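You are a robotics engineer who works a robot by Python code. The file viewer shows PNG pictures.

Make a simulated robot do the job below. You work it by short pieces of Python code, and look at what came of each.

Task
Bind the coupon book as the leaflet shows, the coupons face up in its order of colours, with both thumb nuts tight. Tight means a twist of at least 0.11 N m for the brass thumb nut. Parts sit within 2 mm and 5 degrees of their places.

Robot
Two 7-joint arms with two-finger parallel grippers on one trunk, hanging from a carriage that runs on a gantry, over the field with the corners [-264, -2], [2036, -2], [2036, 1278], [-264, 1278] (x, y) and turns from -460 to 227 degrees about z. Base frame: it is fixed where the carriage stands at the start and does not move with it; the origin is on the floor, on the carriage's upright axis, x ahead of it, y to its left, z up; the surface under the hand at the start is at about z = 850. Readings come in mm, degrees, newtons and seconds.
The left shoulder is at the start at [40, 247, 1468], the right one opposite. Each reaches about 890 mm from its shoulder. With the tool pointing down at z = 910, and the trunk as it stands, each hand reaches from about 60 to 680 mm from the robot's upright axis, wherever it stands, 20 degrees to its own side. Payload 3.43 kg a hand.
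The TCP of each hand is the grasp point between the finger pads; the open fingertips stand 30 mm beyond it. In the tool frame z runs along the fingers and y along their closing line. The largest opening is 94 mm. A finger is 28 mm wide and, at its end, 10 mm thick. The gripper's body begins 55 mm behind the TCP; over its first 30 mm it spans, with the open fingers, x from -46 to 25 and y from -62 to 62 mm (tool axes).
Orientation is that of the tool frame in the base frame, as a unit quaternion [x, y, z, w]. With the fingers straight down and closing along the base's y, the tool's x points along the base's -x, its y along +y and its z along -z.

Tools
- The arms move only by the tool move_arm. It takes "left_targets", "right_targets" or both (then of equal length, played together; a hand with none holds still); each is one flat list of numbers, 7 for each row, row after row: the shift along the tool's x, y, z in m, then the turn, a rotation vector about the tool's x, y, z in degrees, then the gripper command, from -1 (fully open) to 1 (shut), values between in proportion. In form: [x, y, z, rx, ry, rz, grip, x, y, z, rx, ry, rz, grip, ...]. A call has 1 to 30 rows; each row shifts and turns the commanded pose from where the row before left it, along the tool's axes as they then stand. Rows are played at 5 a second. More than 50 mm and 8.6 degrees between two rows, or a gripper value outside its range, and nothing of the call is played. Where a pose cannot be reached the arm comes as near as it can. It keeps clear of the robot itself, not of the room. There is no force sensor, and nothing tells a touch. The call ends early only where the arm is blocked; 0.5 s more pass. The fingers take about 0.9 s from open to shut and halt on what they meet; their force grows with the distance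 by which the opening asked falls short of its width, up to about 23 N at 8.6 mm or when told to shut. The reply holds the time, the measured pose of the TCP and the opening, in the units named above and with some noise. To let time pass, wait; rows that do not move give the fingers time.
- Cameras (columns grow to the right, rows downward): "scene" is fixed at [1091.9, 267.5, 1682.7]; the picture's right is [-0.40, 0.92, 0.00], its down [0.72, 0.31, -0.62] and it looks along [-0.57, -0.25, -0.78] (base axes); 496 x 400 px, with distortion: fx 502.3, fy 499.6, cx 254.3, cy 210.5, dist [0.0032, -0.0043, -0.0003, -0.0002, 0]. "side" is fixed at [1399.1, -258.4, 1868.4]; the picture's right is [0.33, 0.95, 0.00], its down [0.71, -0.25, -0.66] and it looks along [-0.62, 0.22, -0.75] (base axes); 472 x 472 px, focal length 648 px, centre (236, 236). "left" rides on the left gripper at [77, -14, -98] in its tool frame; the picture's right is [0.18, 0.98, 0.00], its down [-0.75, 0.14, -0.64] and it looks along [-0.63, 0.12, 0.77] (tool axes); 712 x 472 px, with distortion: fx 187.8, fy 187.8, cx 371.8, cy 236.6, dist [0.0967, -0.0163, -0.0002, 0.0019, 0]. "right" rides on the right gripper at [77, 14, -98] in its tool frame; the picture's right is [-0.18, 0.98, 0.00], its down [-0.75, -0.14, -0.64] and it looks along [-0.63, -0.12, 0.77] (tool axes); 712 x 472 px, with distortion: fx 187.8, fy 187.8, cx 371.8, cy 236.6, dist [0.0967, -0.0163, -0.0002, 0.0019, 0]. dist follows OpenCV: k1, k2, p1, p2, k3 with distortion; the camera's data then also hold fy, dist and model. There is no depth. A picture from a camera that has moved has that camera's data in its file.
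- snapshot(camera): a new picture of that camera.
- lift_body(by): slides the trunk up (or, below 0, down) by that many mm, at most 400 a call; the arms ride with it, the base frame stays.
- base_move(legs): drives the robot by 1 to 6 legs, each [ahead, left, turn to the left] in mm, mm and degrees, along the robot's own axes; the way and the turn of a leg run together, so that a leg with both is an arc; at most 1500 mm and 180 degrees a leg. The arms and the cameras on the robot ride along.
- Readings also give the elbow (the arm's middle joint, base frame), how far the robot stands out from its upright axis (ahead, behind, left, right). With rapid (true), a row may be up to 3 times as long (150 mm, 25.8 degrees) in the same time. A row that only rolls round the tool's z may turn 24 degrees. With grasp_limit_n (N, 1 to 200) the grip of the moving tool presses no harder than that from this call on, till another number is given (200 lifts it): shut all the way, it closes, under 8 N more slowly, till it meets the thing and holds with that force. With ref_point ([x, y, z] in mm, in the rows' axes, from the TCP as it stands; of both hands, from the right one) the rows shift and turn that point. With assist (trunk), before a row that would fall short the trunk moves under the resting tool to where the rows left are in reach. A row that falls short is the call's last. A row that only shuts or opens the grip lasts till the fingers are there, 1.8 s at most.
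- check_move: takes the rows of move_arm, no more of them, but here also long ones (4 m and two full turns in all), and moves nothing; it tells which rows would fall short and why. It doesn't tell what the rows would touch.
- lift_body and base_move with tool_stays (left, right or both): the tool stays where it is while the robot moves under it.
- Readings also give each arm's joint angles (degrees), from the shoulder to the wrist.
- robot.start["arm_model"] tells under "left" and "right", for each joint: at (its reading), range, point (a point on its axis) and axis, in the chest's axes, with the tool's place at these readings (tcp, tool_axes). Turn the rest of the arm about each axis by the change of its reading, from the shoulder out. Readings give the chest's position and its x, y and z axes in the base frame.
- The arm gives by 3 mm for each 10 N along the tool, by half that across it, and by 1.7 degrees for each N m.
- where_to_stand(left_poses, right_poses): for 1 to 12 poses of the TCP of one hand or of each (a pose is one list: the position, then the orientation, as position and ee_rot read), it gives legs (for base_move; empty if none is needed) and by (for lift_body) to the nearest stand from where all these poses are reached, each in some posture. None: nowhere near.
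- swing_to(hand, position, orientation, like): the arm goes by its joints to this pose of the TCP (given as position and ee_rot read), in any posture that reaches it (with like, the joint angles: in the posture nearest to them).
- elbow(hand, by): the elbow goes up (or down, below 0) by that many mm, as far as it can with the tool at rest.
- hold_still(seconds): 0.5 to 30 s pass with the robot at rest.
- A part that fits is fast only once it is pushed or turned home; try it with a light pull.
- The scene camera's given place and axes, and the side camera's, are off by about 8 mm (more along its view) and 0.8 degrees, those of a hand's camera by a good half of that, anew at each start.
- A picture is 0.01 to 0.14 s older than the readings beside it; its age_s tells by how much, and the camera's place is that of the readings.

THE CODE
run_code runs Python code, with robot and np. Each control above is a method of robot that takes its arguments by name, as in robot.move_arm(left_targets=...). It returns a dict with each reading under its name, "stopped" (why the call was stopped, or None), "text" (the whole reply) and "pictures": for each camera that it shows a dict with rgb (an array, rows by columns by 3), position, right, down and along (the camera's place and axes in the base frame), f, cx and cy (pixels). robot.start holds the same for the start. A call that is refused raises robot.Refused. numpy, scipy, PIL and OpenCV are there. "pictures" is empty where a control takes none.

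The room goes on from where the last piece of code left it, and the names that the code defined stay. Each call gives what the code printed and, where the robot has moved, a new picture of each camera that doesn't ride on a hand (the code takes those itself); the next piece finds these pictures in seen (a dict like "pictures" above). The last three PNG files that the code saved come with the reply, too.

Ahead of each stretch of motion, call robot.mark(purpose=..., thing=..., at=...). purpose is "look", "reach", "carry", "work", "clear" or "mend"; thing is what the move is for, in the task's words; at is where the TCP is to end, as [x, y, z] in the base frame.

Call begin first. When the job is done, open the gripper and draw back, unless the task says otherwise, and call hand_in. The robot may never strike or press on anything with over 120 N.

Request:
begin()

```text
The code runs in /workdir/runs/start0.
time: 0.0
left_position: [621.4, 159.9, 1140.4]
left_ee_rot: [-0.001, 1.0, 0.0, 0.001]
left_grip_width: 93.9
left_joint angles: [40.4, -9.0, 3.4, 70.0, -24.5, -112.2, 26.1]
left_elbow: [278.5, 194.1, 1234.4]
right_position: [340.8, -194.7, 999.2]
right_ee_rot: [0.0, 1.0, 0.0, 0.0]
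right_grip_width: 94.0
right_joint angles: [-14.0, 2.4, -9.4, 118.4, -0.1, -104.2, 9.8]
right_elbow: [-11.0, -254.0, 1133.2]
trunk travel left (down, up): [-781.0, 0.0]
robot x, y, heading: [0.8, -2.5, 0.1]
stands out: [674.0, 94.0, 312.0, 311.0]
chest position: [0.3, 2.2, 1466.8]
chest axes: [[1.0, 0.0, 0.0], [0.0, 1.0, 0.0], [0.0, 0.0, 1.0]]
at 0 s; pictures: scene, side
```

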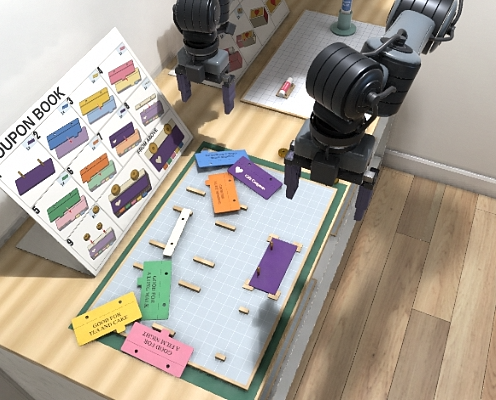

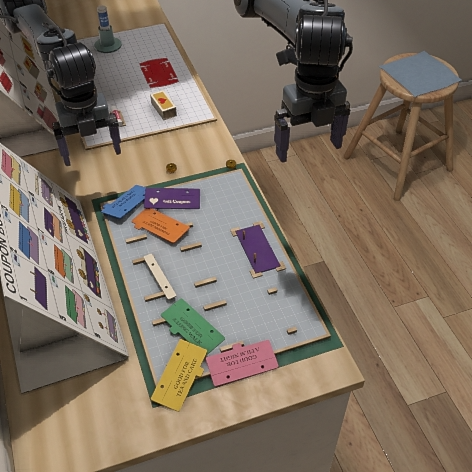

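```python
import numpy as np, cv2
from PIL import Image
print(robot.start.keys())
print({k:v for k,v in robot.start.items() if k not in('pictures','text')})
P={}
for c in ['scene','side','left','right']:
    r=robot.snapshot(camera=c)
    p=r['pictures'][c]; P[c]=p
    print(c,{k:v for k,v in p.items() if k!='rgb'})
def sv(img,name,s=1,box=None):
    if box: img=img[box[1]:box[3],box[0]:box[2]]
    if s!=1: img=cv2.resize(img,None,fx=s,fy=s,interpolation=cv2.INTER_CUBIC)
    Image.fromarray(img).save(name)
sv(P['scene']['rgb'],'a.png',5,(0,20,210,290))
sv(P['left']['rgb'],'l.png',2)
sv(P['right']['rgb'],'r.png',2)
```

```text
dict_keys(['stopped', 'text', 'time', 'left_position', 'left_ee_rot', 'left_grip_width', 'left_joint angles', 'left_elbow', 'right_position', 'right_ee_rot', 'right_grip_width', 'right_joint angles', 'right_elbow', 'trunk travel left (down, up)', 'robot x, y, heading', 'stands out', 'chest position', 'chest axes', 'pictures', 'arm_model'])
{'stopped': None, 'time': 0.0, 'left_position': [621.4, 159.9, 1140.4], 'left_ee_rot': [-0.001, 1.0, 0.0, 0.001], 'left_grip_width': 93.9, 'left_joint angles': [40.4, -9.0, 3.4, 70.0, -24.5, -112.2, 26.1], 'left_elbow': [278.5, 194.1, 1234.4], 'right_position': [340.8, -194.7, 999.2], 'right_ee_rot': [0.0, 1.0, 0.0, 0.0], 'right_grip_width': 94.0, 'right_joint angles': [-14.0, 2.4, -9.4, 118.4, -0.1, -104.2, 9.8], 'right_elbow': [-11.0, -254.0, 1133.2], 'trunk travel left (down, up)': [-781.0, 0.0], 'robot x, y, heading': [0.8, -2.5, 0.1], 'stands out': [674.0, 94.0, 312.0, 311.0], 'chest position': [0.3, 2.2, 1466.8], 'chest axes': [[1.0, 0.0, 0.0], [0.0, 1.0, 0.0], [0.0, 0.0, 1.0]], 'arm_model': {'left': {'at': [40.37, -8.98, 3.35, 70.03, -24.46, -112.21, 26.11], 'range': [[-66.0, 170.0], [-23.0, 147.0], [-147.0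, 147.0], [2.0, 144.0], [-84.0, 84.0], [-115.0, 115.0], [-172.0, 172.0]], 'point': [[40.0, 173.2, 0.0], [40.0, 246.2, 0.0], [105.0, 230.3, -76.5], [280.7, 195.1, -235.0], [557.1, 190.2, -166.5], [622.1, 158.4, -136.9], [622.1, 158.4, -191.9]], 'axis': [[0.0, -1.0, 0.0], [0.7619, 0.0, 0.6477], [-0.6398, 0.156, 0.7526], [-0.0563, -0.9861, 0.1565], [-0.3396, 0.1664, 0.9257], [-0.44, -0.898, 0.0], [-0.0001, 0.0, 1.0]], 'slides': [False, False, False, False, False, False, False], 'tcp': [622.1, 158.4, -326.9], 'tool_axes': [[-1.0, -0.0001, -0.0001], [-0.0001, 1.0, 0.0], [0.0001, 0.0, -1.0]]}, 'right': {'at': [-14.0, 2.35, -9.41, 118.36, -0.13, -104.17, 9.84], 'range': [[-66.0, 170.0], [-23.0, 147.0], [-147.0, 147.0], [2.0, 144.0], [-84.0, 84.0], [-115.0, 115.0], [-172.0, 172.0]], 'point': [[40.0, -173.2, 0.0], [40.0, -246.2, 0.0], [15.4, -250.4, -98.5], [-12.0, -255.0, -336.1], [266.1, -207.5, -297.1], [340.7, -194.5, -278.0], [340.7, -194.5, -333.0]], 'axis': [[0.0, -1.0, 0.0], [-0.9703, 0.0, 0.2418], [-0.2416, -0.0411, -0.9695], [0.1685, -0.9857, -0.0002], [0.2413, 0.0415, -0.9696], [0.1707, -0.9853, 0.0003], [0.0001, -0.0003, -1.0]], 'slides': [False, False, False, False, False, False, False], 'tcp': [340.8, -194.6, -468.0], 'tool_axes': [[-1.0, 0.0001, -0.0001], [0.0001, 1.0, -0.0003], [0.0001, -0.0003, -1.0]]}}}
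scene {'position': array([1091.9,  267.5, 1682.7]), 'right': array([-0.3965,  0.9181,  0.    ]), 'down': array([ 0.7179,  0.31  , -0.6232]), 'along': array([-0.5722, -0.2471, -0.782 ]), 'f': 502.3, 'cx': 254.3, 'cy': 210.5, 'fy': 499.6, 'dist': array([ 0.0032, -0.0043, -0.0003, -0.0002,  0.    ]), 'model': 'radial', 'age_s': 0.039}
side {'position': array([1399.1, -258.4, 1868.4]), 'right': array([0.3267, 0.9451, 0.    ]), 'down': array([ 0.7097, -0.2453, -0.6604]), 'along': array([-0.6242,  0.2158, -0.7509]), 'f': 648.4, 'cx': 236.0, 'cy': 236.0, 'age_s': 0.043}
left {'position': array([ 545.7,  144.8, 1237.4]), 'right': array([-1.852e-01,  9.827e-01, -6.000e-04]), 'down': array([0.7535, 0.1424, 0.6419]), 'along': array([ 0.6308,  0.1183, -0.7668]), 'f': 187.8, 'cx': 371.8, 'cy': 236.6, 'fy': 187.8, 'dist': array([ 0.0967, -0.0163, -0.0002,  0.0019,  0.    ]), 'model': 'radial', 'age_s': 0.044}
right {'position': array([ 263.4, -180.7, 1099.7]), 'right': array([ 1.824e-01,  9.832e-01, -8.000e-04]), 'down': array([ 0.7547, -0.1394,  0.6411]), 'along': array([ 0.6302, -0.1175, -0.7675]), 'f': 187.8, 'cx': 371.8, 'cy': 236.6, 'fy': 187.8, 'dist': array([ 0.0967, -0.0163, -0.0002,  0.0019,  0.    ]), 'model': 'radial', 'age_s': 0.044}
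at 0 s; pictures: a.png, l.png, r.png
```

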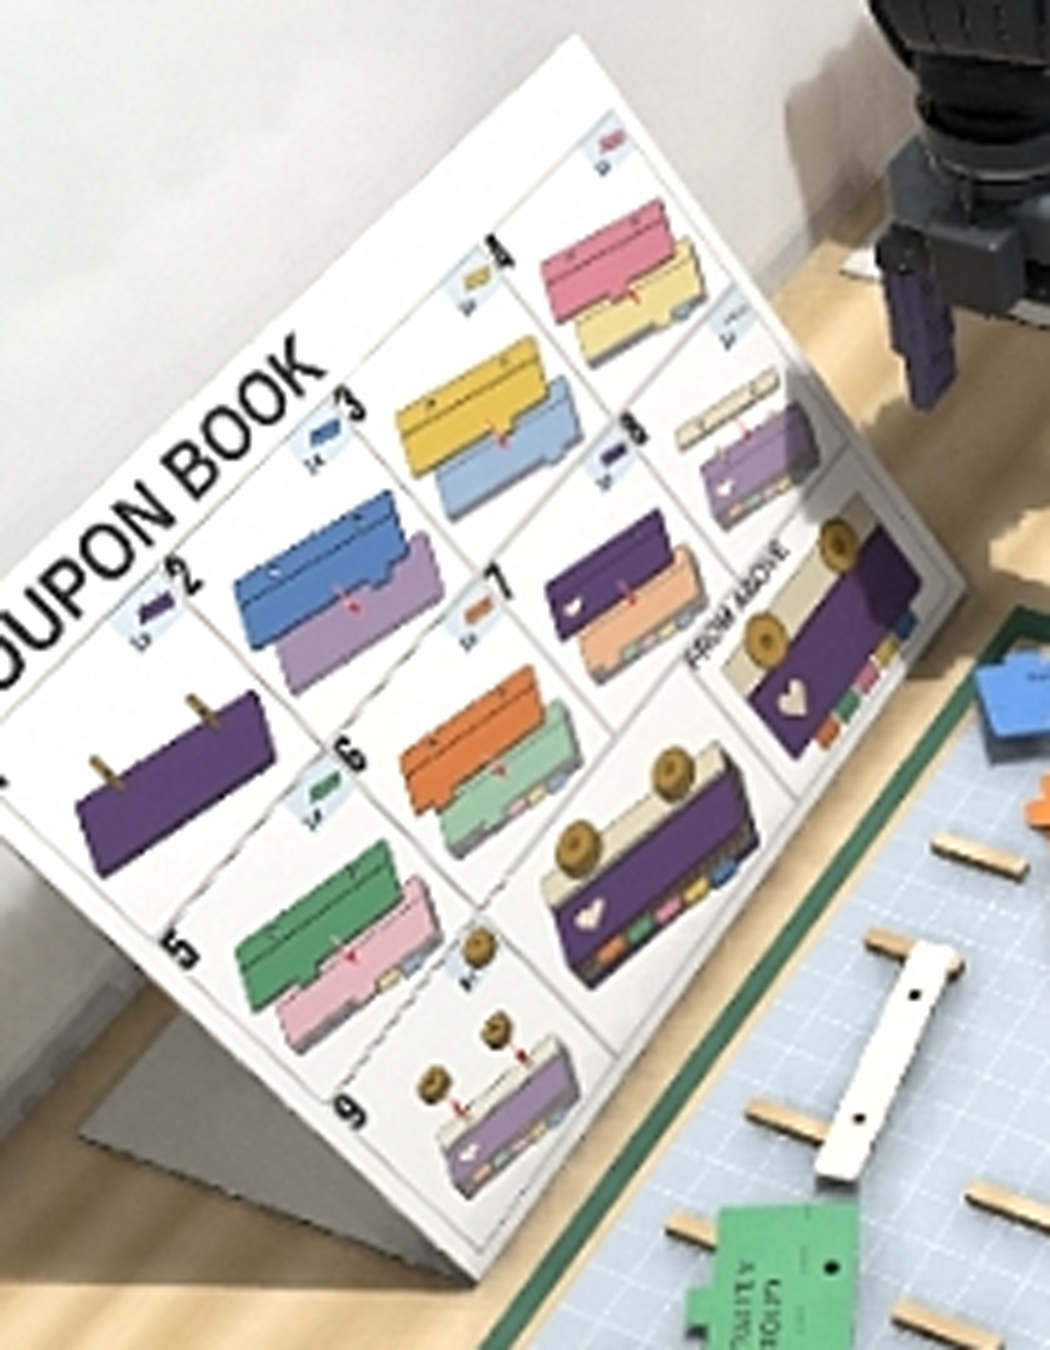

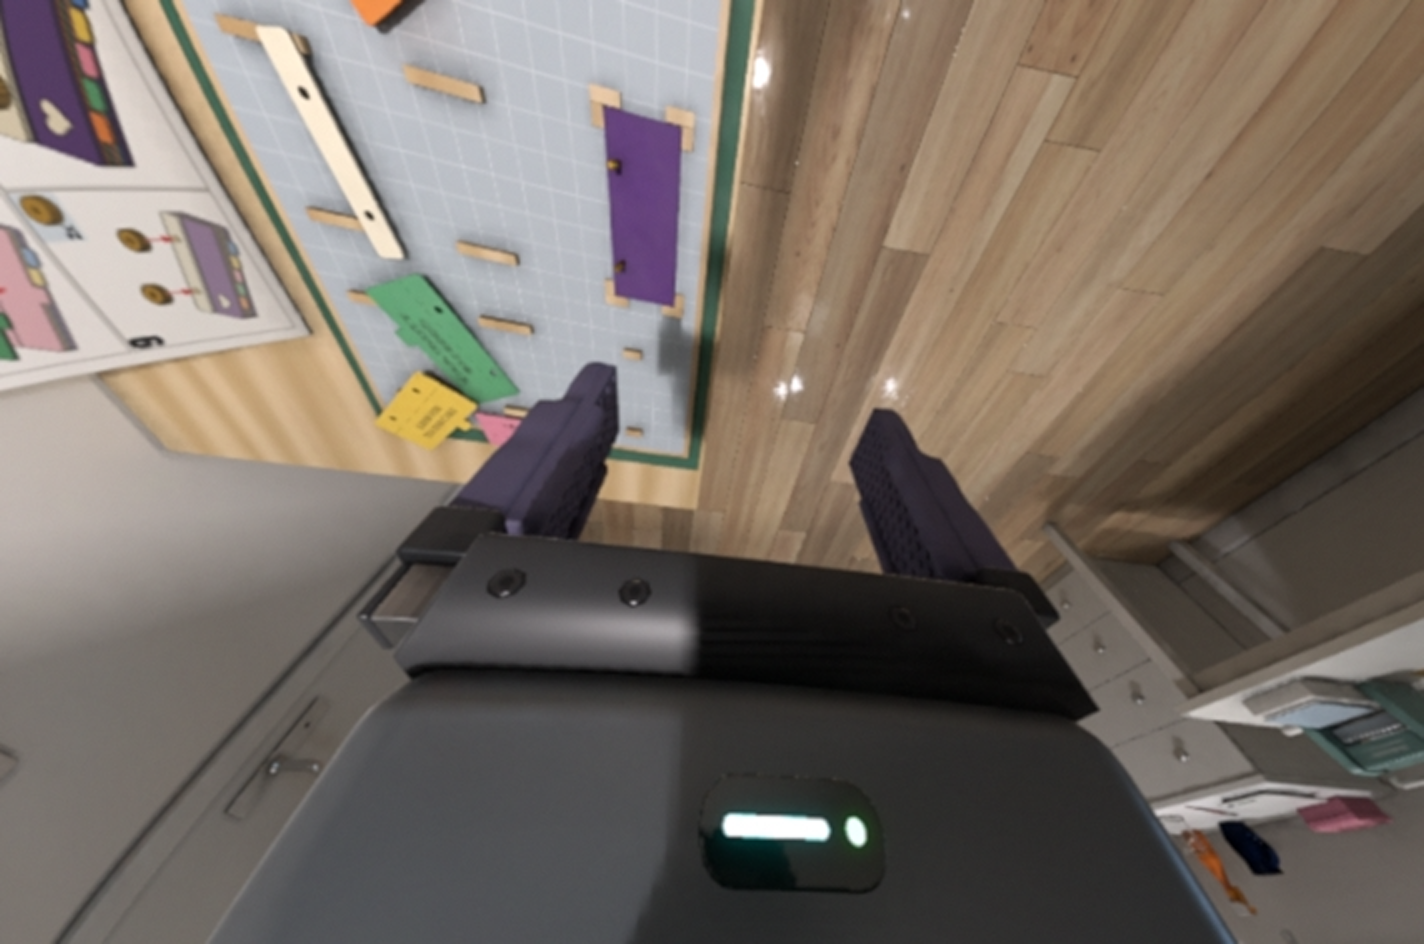

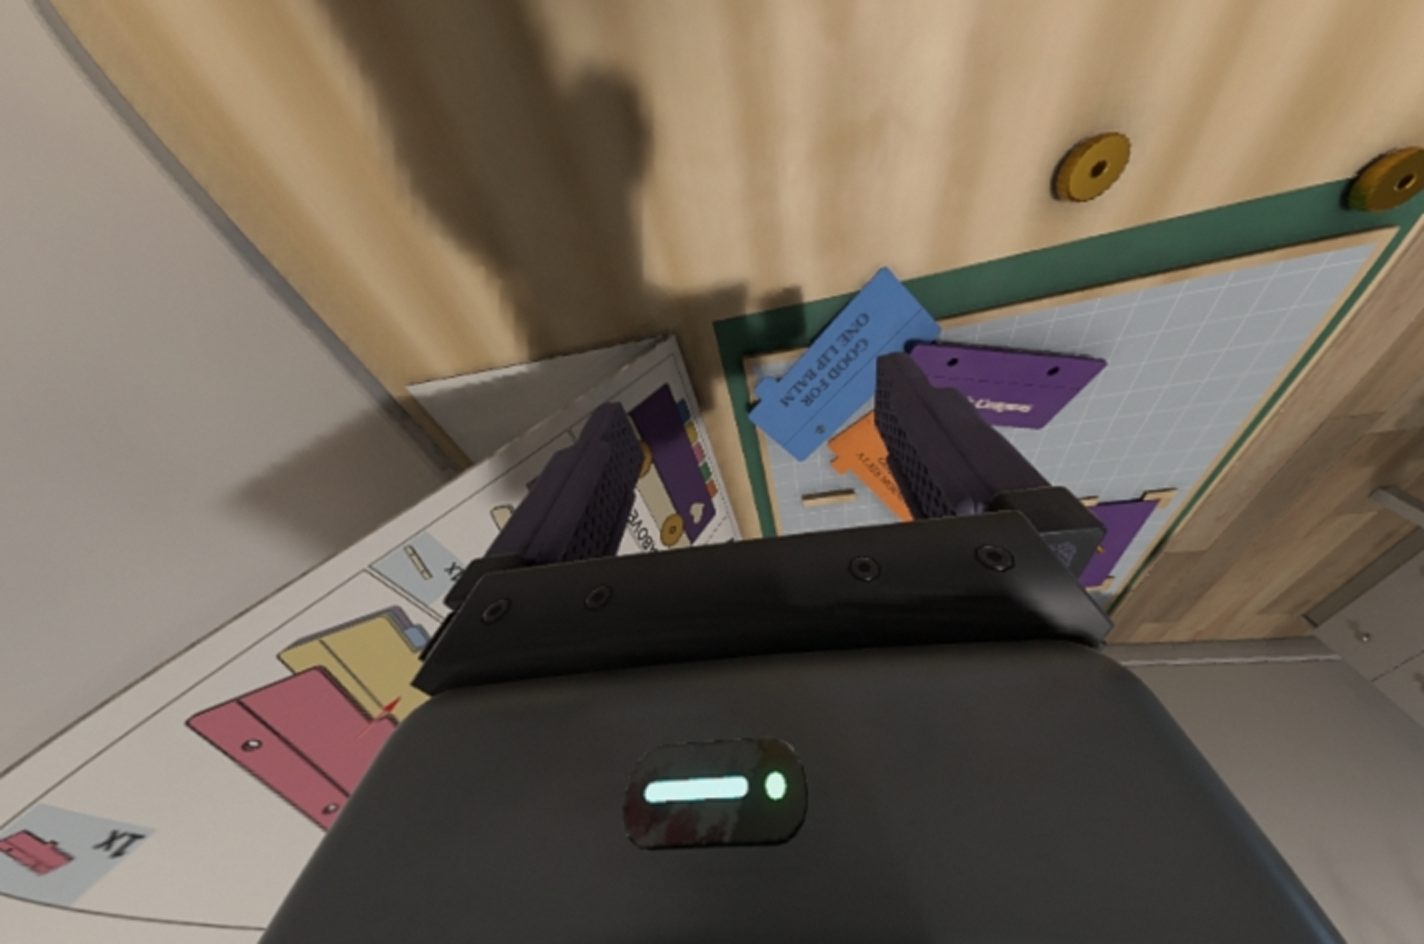

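```python
from scipy.spatial.transform import Rotation as Rot
from scipy.optimize import least_squares
np.set_printoptions(precision=2,suppress=True)
def snap(c,n=1):
    ims=[]
    for i in range(n):
        r=robot.snapshot(camera=c); p=dict(r['pictures'][c]); ims.append(p['rgb'].astype(np.float32))
    p['rgb']=np.clip(np.mean(ims,0)+.5,0,255).astype(np.uint8); p['r']={k:v for k,v in r.items() if k not in('pictures','text')}
    return p
def Rc(p):
    R=np.array([p['right'],p['down'],p['along']],float)
    u,s,vt=np.linalg.svd(R); return u@vt
def Kd(p):
    return np.array([[p['f'],0,p['cx']],[0,p.get('fy',p['f']),p['cy']],[0,0,1.]]),np.array(p.get('dist',np.zeros(5)),float)
def proj(p,X):
    X=np.asarray(X,float); sh=X.shape[:-1]
    c=(X.reshape(-1,3)-p['position'])@Rc(p).T
    K,d=Kd(p); x=c[:,0]/c[:,2]; y=c[:,1]/c[:,2]; r2=x*x+y*y
    k=1+d[0]*r2+d[1]*r2**2+d[4]*r2**3
    xd=x*k+2*d[2]*x*y+d[3]*(r2+2*x*x); yd=y*k+d[2]*(r2+2*y*y)+2*d[3]*x*y
    uv=np.stack([K[0,0]*xd+K[0,2],K[1,1]*yd+K[1,2]],-1)
    uv[(c[:,2]<=0)|(r2>5.5)]=-1e4
    return uv.reshape(sh+(2,))
def ray(p,uv):
    K,d=Kd(p); uv=np.asarray(uv,float).reshape(-1,1,2)
    n=cv2.undistortPointsIter(uv,K,d,None,None,(3,100,1e-9)).reshape(-1,2)
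    v=np.c_[n,np.ones(len(n))]@Rc(p); return v/np.linalg.norm(v,axis=1,keepdims=True)
def bp(p,uv,z):
    v=ray(p,uv); t=(z-p['position'][2])/v[:,2]; o=p['position']+v*t[:,None]
    return o[0] if np.ndim(uv)==1 else o
def tri(obs):
    A=np.zeros((3,3));b=np.zeros(3)
    for p,uv in obs:
        v=ray(p,uv)[0]; M=np.eye(3)-np.outer(v,v); A+=M;b+=M@p['position']
    X=np.linalg.solve(A,b); return X,[np.round(proj(p,X)-uv,1) for p,uv in obs]
def ortho(p,x0,x1,y0,y1,z,s=2,grid=50):
    # picture: right=+x, up=+y
    xs=x0+(np.arange(int((x1-x0)*s)))/s; ys=y1-(np.arange(int((y1-y0)*s)))/s
    X,Y=np.meshgrid(xs,ys); uv=proj(p,np.stack([X,Y,np.full_like(X,z)],-1)).astype(np.float32)
    im=cv2.remap(p['rgb'],uv[...,0],uv[...,1],cv2.INTER_CUBIC)
    if grid:
        for x in np.arange(np.ceil(x0/grid)*grid,x1,grid):
            u=int(round((x-x0)*s)); cv2.putText(im,'%d'%x,(u+2,12),0,.4,(255,0,0),1)
            for y in np.arange(np.ceil(y0/grid)*grid,y1,grid):
                v=int(round((y1-y)*s)); cv2.drawMarker(im,(u,v),(255,0,0),0,7,1)
        for y in np.arange(np.ceil(y0/grid)*grid,y1,grid):
            v=int(round((y1-y)*s)); cv2.putText(im,'%d'%y,(2,v-2),0,.4,(255,0,0),1)
    return im
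for c in ['scene','side','left','right']: P[c]=snap(c,8)
print(P['left']['r']['time'])
sv(ortho(P['scene'],280,950,-280,200,860,2.2),'a.png')
sv(ortho(P['side'],280,950,-280,200,860,2.2),'b.png')
sv(ortho(P['left'],280,950,-280,200,860,2.2),'c.png')
```

```text
Traceback (most recent call last):
  File "code2", line 51, in <module>
    print(P['left']['r']['time'])
          ~~~~~~~~~~~~~~^^^^^^^^
KeyError: 'time'
at 0 s; pictures: none, as the robot has not moved
```

```python
print(P['left']['r'])
sv(ortho(P['scene'],280,950,-280,200,860,2.2),'a.png')
sv(ortho(P['side'],280,950,-280,200,860,2.2),'b.png')
sv(ortho(P['left'],280,950,-280,200,860,2.2),'c.png')
```

```text
{'stopped': None, 'taken': ''}
at 0 s; pictures: a.png, b.png, c.png
```

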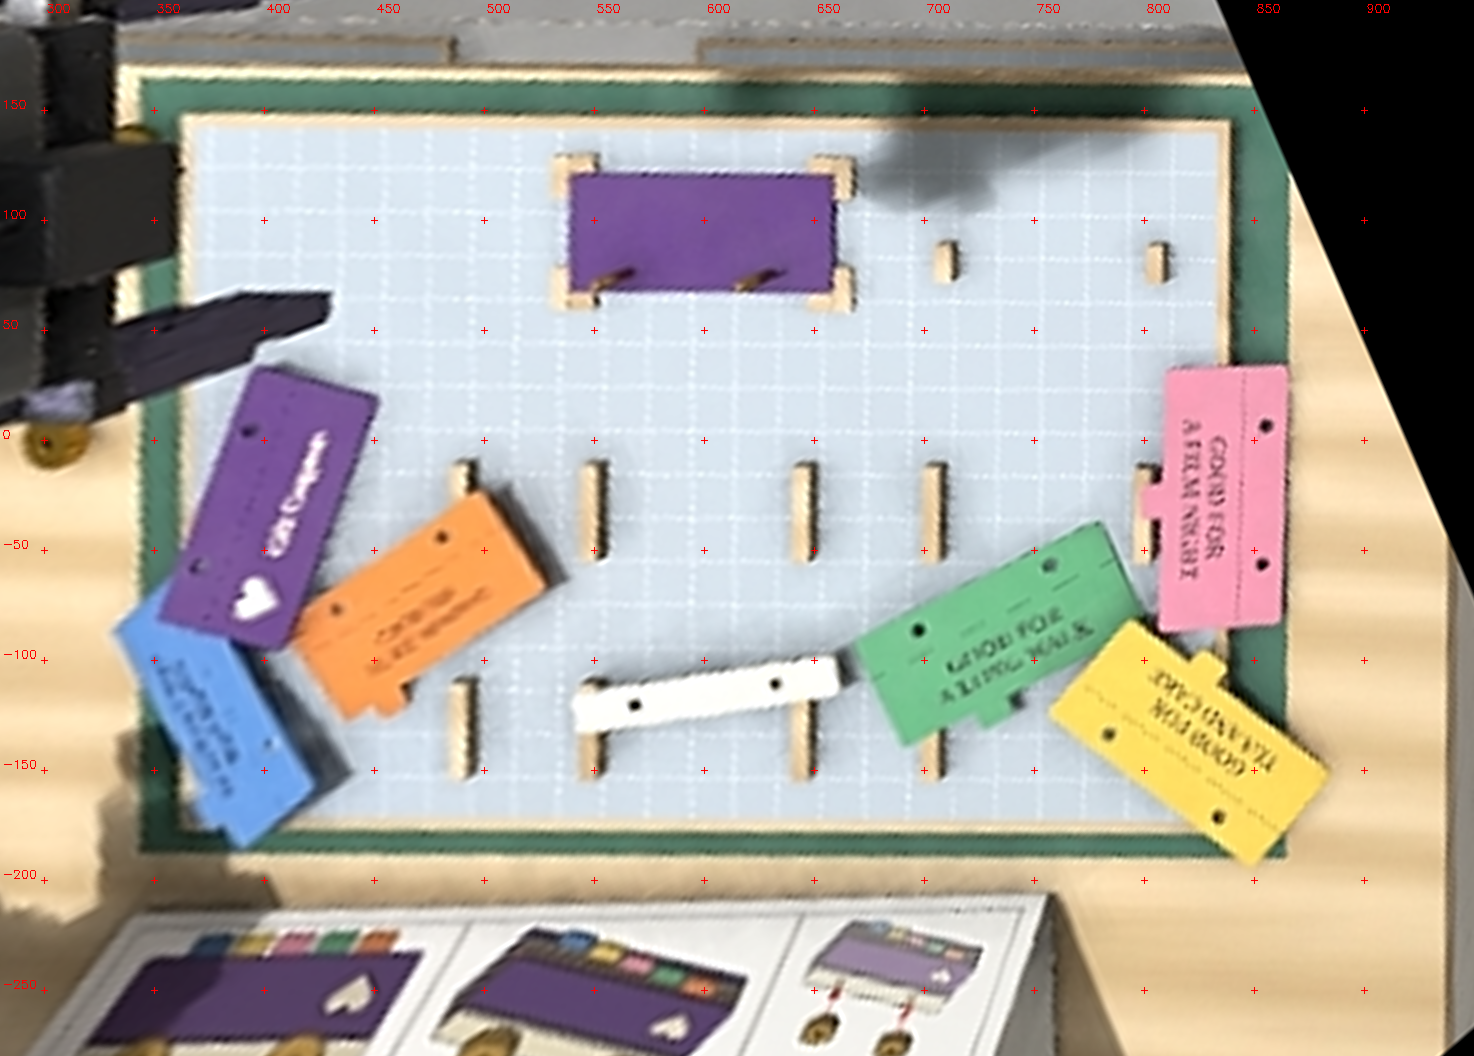

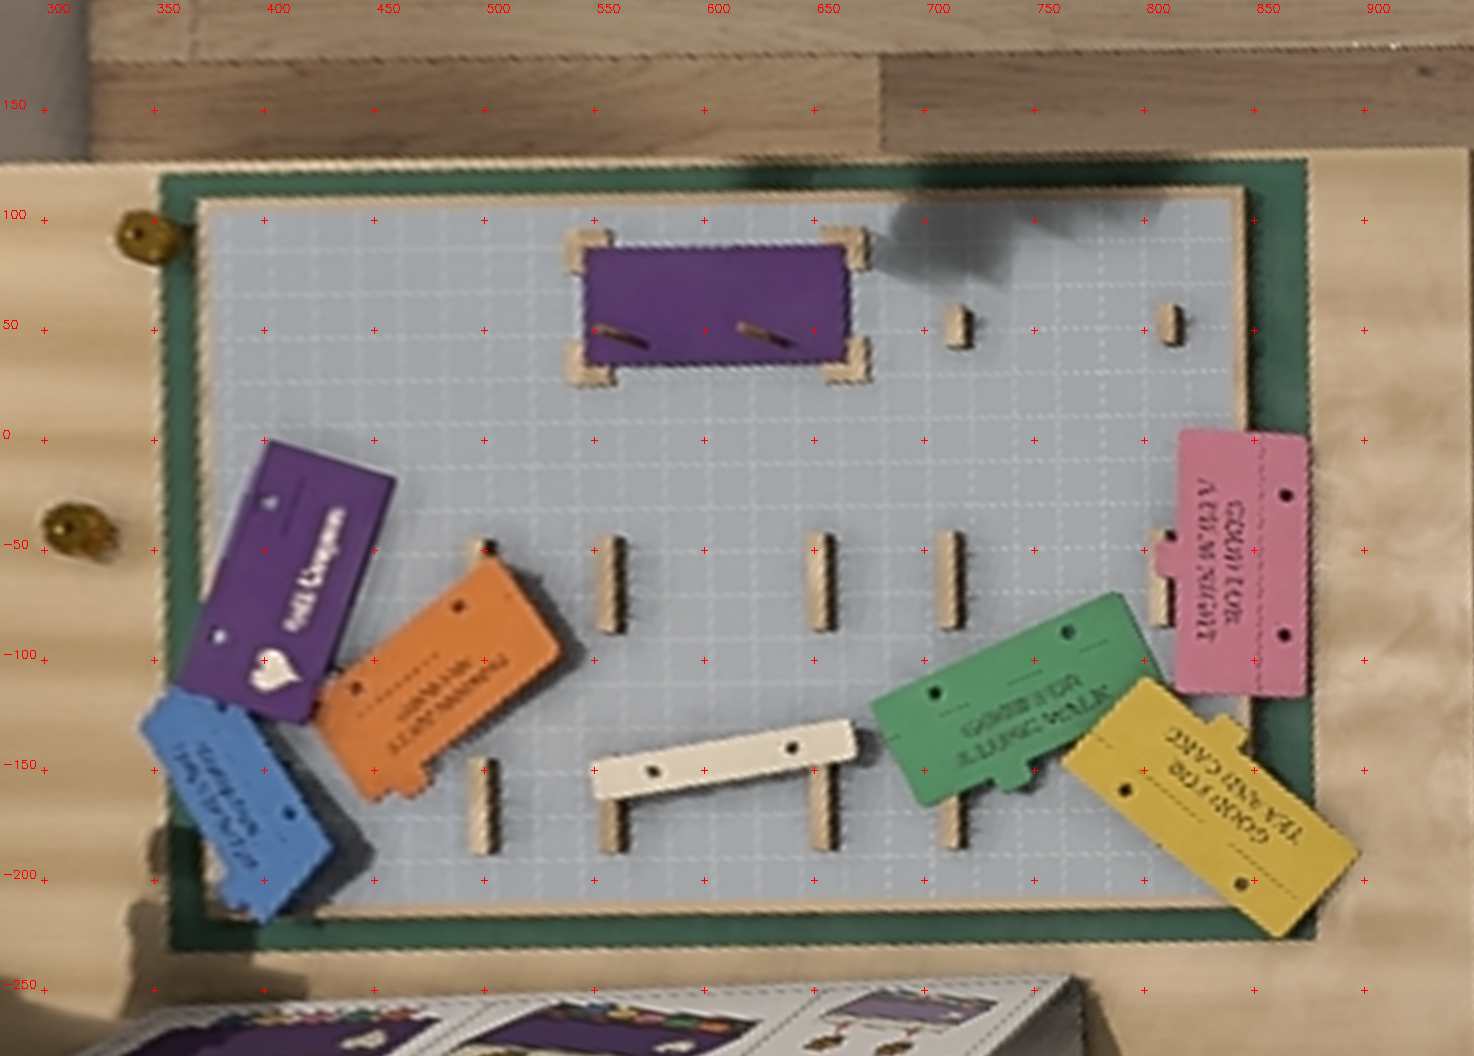

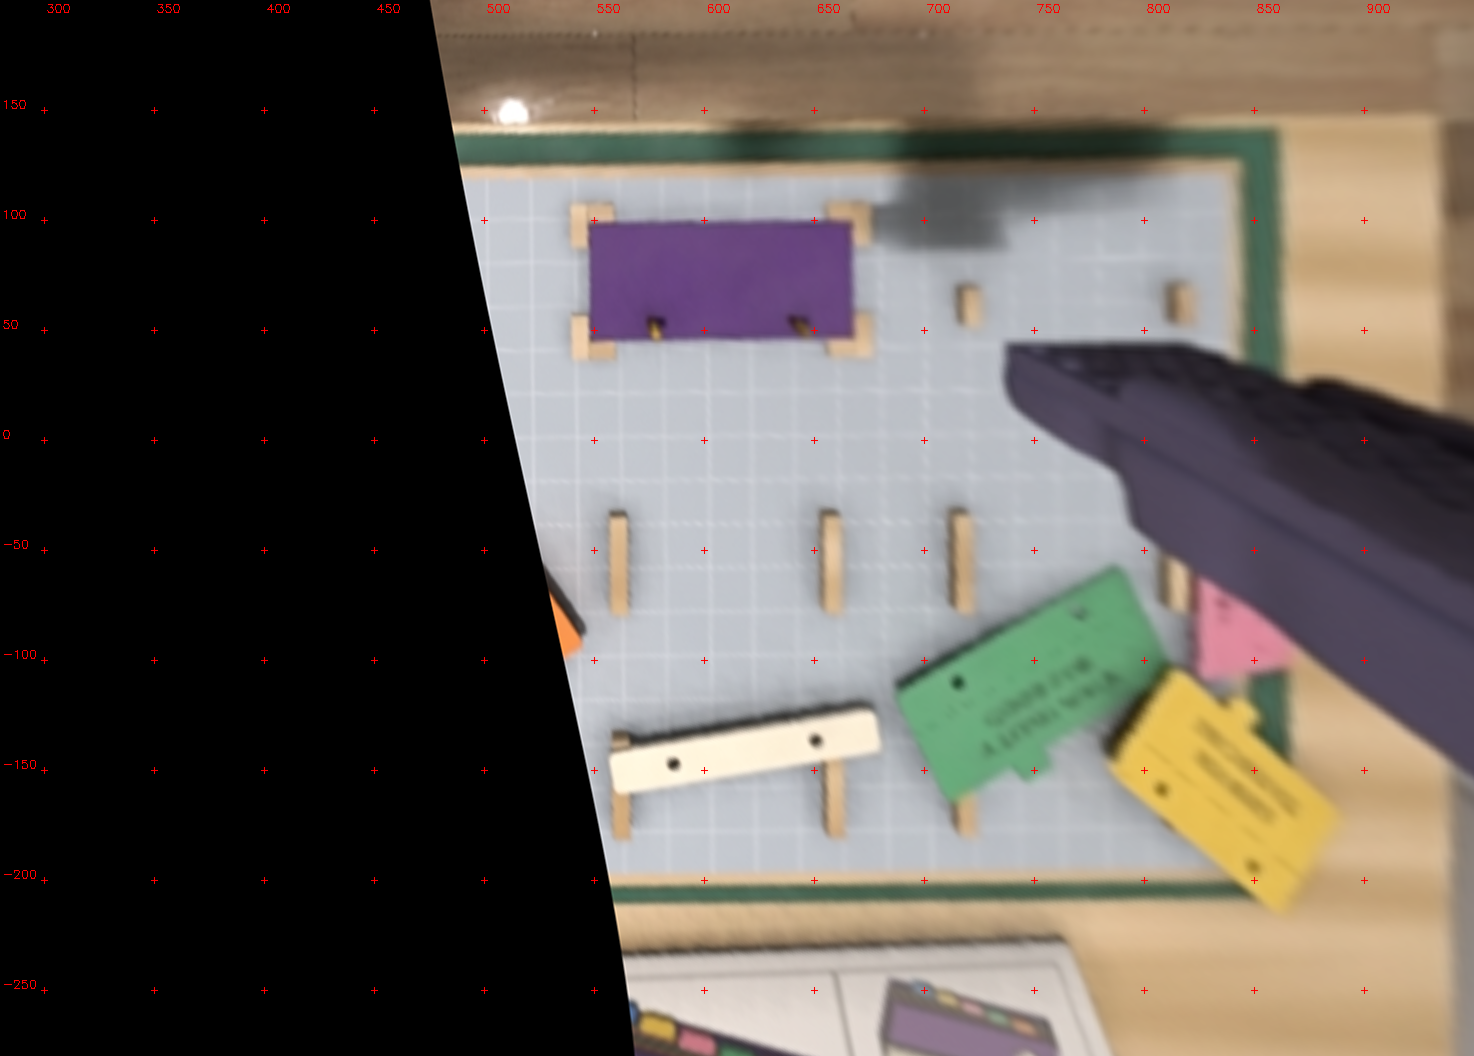

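```python
sv(P['scene']['rgb'],'a.png',8,(170,130,340,320))
sv(P['side']['rgb'],'b.png',8,(90,150,300,300))
sv(P['right']['rgb'],'c.png',4,(340,50,712,310))
for i in range(3):
    p=snap('left'); print(p['position'],p['along'],p['age_s'])
```

```text
[ 545.7  144.8 1237.4] [ 0.63  0.12 -0.77] 0.044
[ 545.7  144.8 1237.4] [ 0.63  0.12 -0.77] 0.044
[ 545.7  144.8 1237.4] [ 0.63  0.12 -0.77] 0.044
at 0 s; pictures: a.png, b.png, c.png
```

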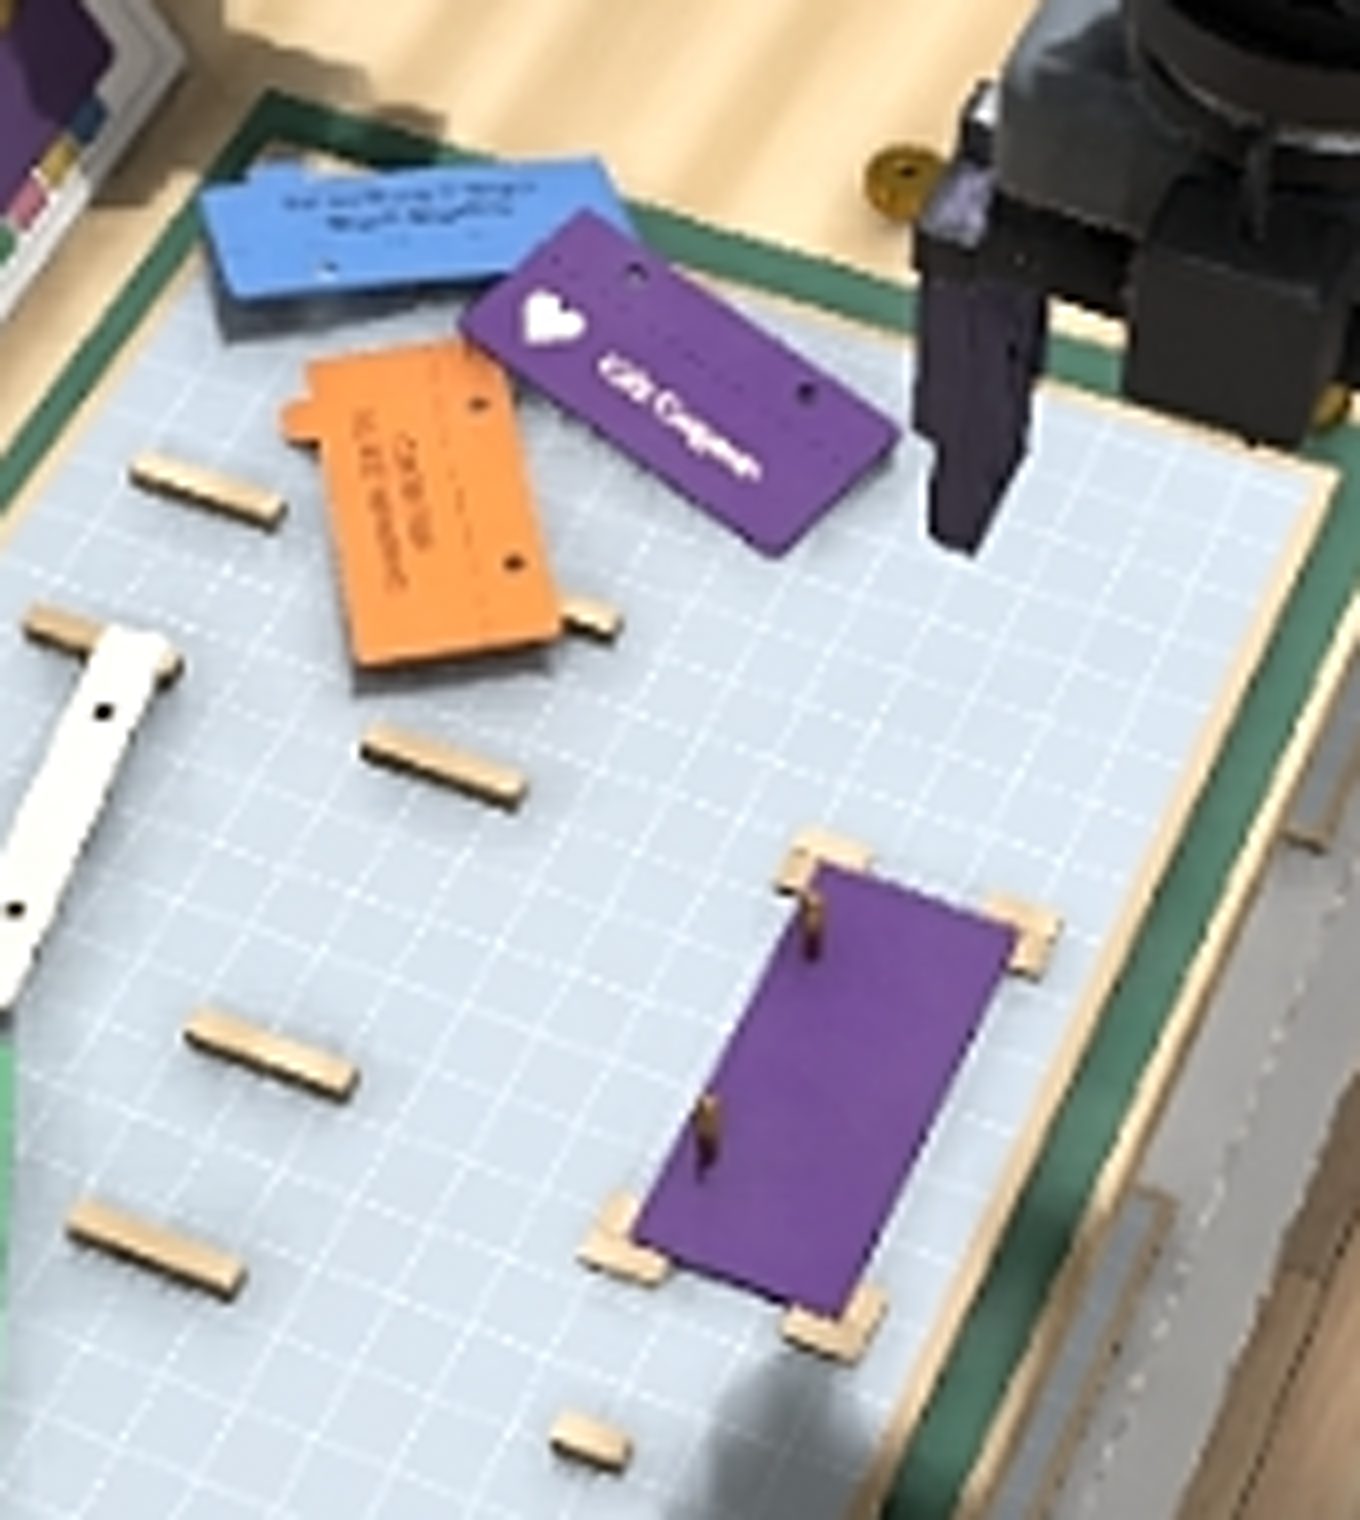

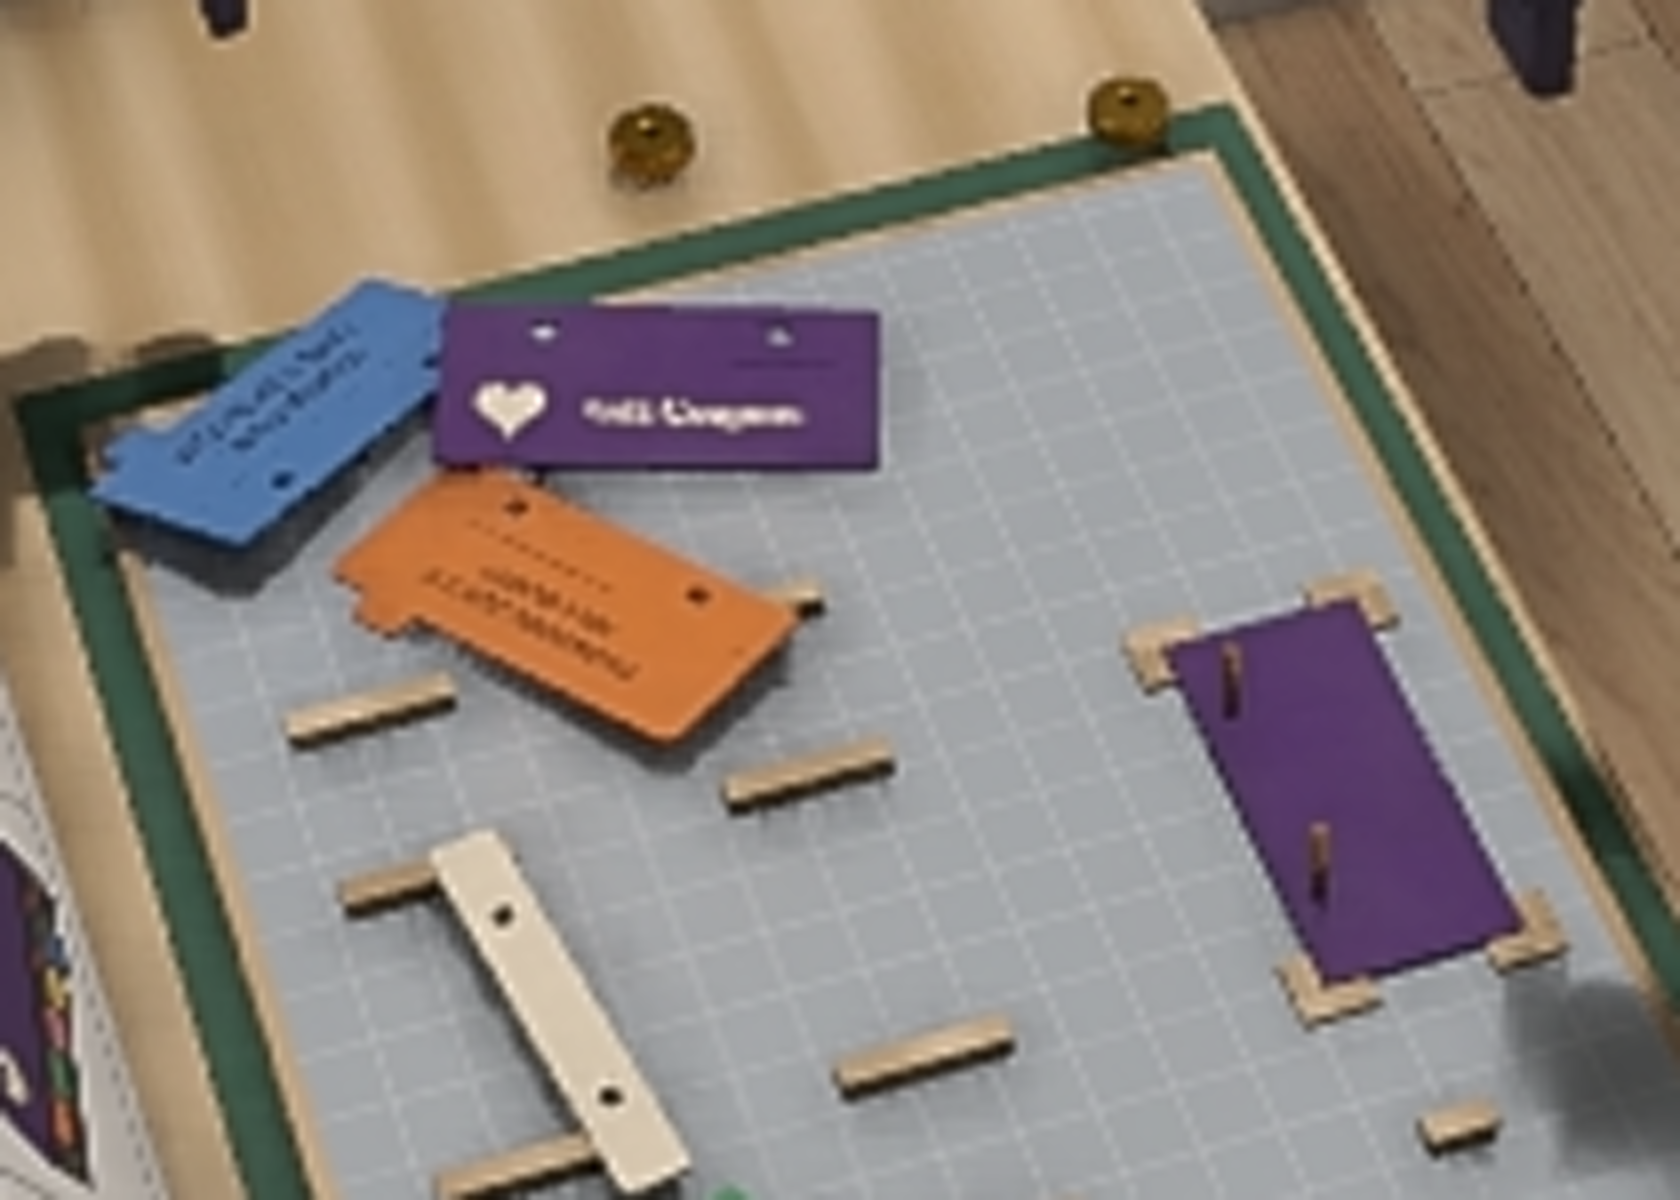

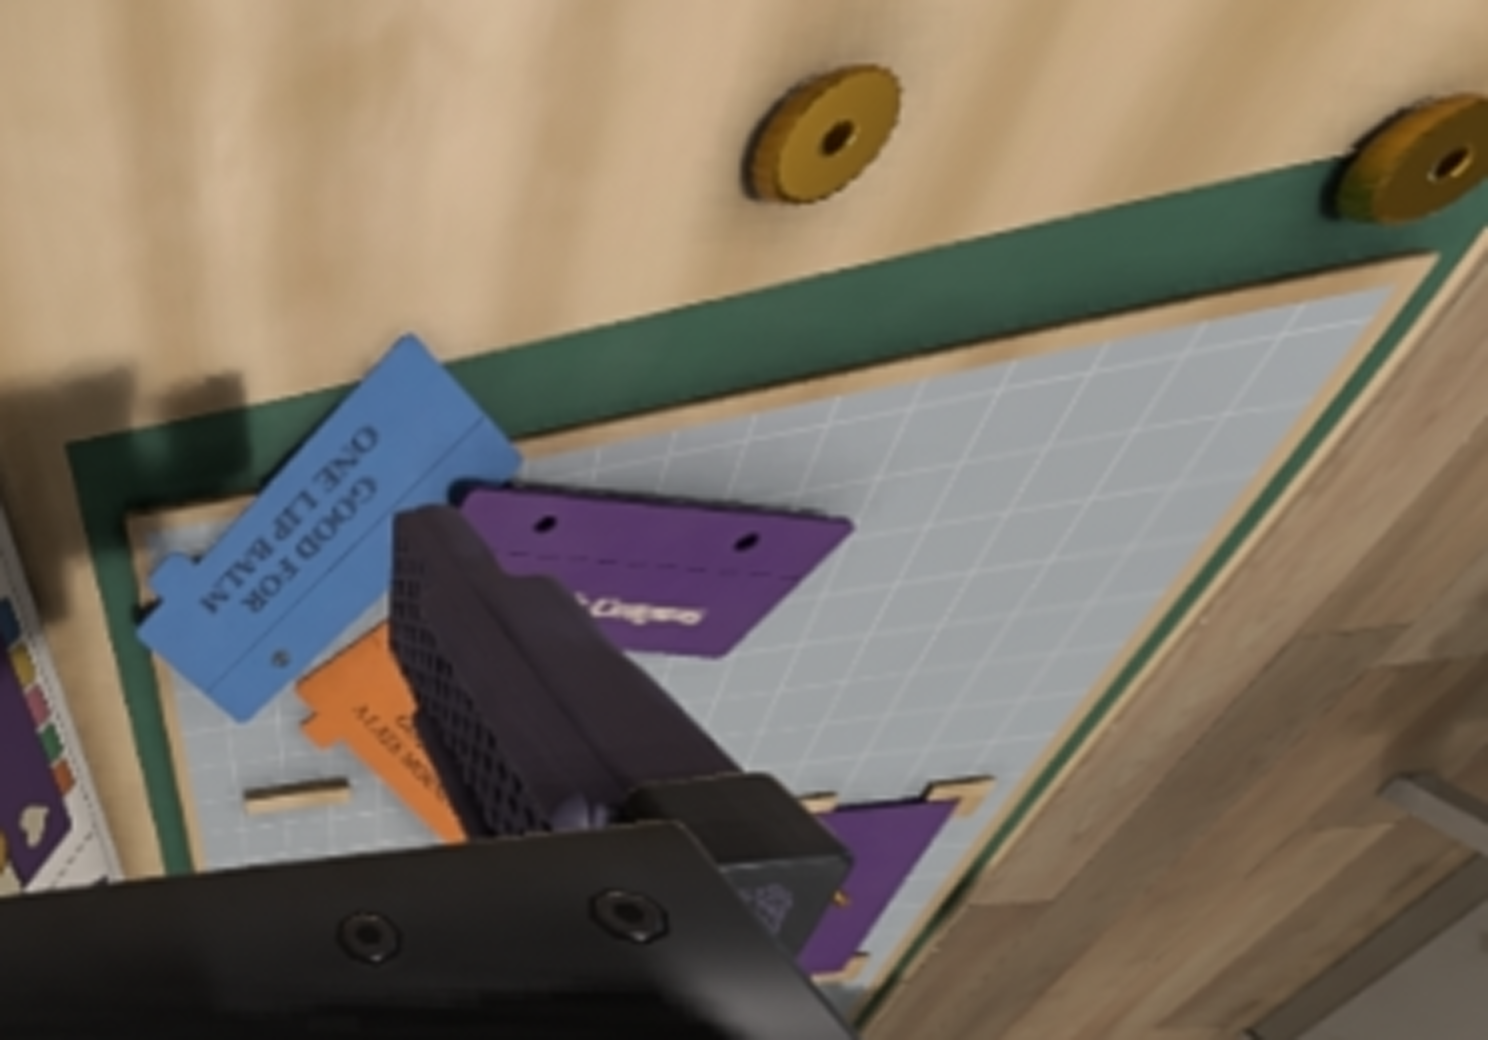

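```python
def gam(im,g=0.5): return (255*(im/255.)**g).astype(np.uint8)
a=cv2.resize(gam(P['side']['rgb'][90:180,260:360]),None,fx=8,fy=8,interpolation=cv2.INTER_CUBIC)
b=cv2.resize(gam(P['scene']['rgb'][140:230,275:385]),None,fx=8,fy=8,interpolation=cv2.INTER_CUBIC)
sv(np.hstack([a,b]),'a.png')
CAMT={'left':np.array([77,-14,-98.]),'right':np.array([77,14,-98.])}
def toolcam(c):
    p=dict(P[c]); R=Rot.from_quat(robot.start[c+'_ee_rot']).as_matrix()
    for k in('right','down','along'): p[k]=R.T@p[k]
    print(c,R.T@(p['position']-np.array(robot.start[c+'_position'])),np.round([p['right'],p['down'],p['along']],4).tolist())
    p['position']=CAMT[c]; return p
def overlay(p,segs,box,s,g=1,col=(255,0,0),pts=None):
    im=cv2.resize(gam(p['rgb'][box[1]:box[3],box[0]:box[2]],g),None,fx=s,fy=s,interpolation=cv2.INTER_CUBIC)
    for A,B in segs:
        X=np.linspace(A,B,12); uv=proj(p,X)
        if (uv<-5000).any(): continue
        q=((uv-box[:2]+.5)*s-.5)
        cv2.polylines(im,[np.round(q*8).astype(np.int32)],False,col,1,cv2.LINE_AA,3)
    if pts is not None:
        for q in (np.array(pts)-box[:2]+.5)*s-.5: cv2.circle(im,tuple(np.round(q*8).astype(int).tolist()),10,(0,255,0),-1,cv2.LINE_AA,3)
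    return im
for c,n in(('left','b.png'),('right','c.png')):
    p=toolcam(c); segs=[]
    for y in(-47,47):
        for z in (30,20,10,0,-10): segs.append(([-14,y,z],[14,y,z]))
        for x in(-14,0,14): segs.append(([x,y,-30],[x,y,30]))
    sv(overlay(p,segs,(220,160,540,310),5,.5),n)
```

```text
left [ 75.54 -14.95 -97.15] [[0.1832, 0.9831, 0.0002], [-0.7551, 0.1409, -0.6404], [-0.6295, 0.117, 0.7681]]
right [  77.4   14.  -100.5] [[-0.1824, 0.9832, 0.0008], [-0.7547, -0.1394, -0.6411], [-0.6302, -0.1175, 0.7675]]
at 0 s; pictures: a.png, b.png, c.png
```

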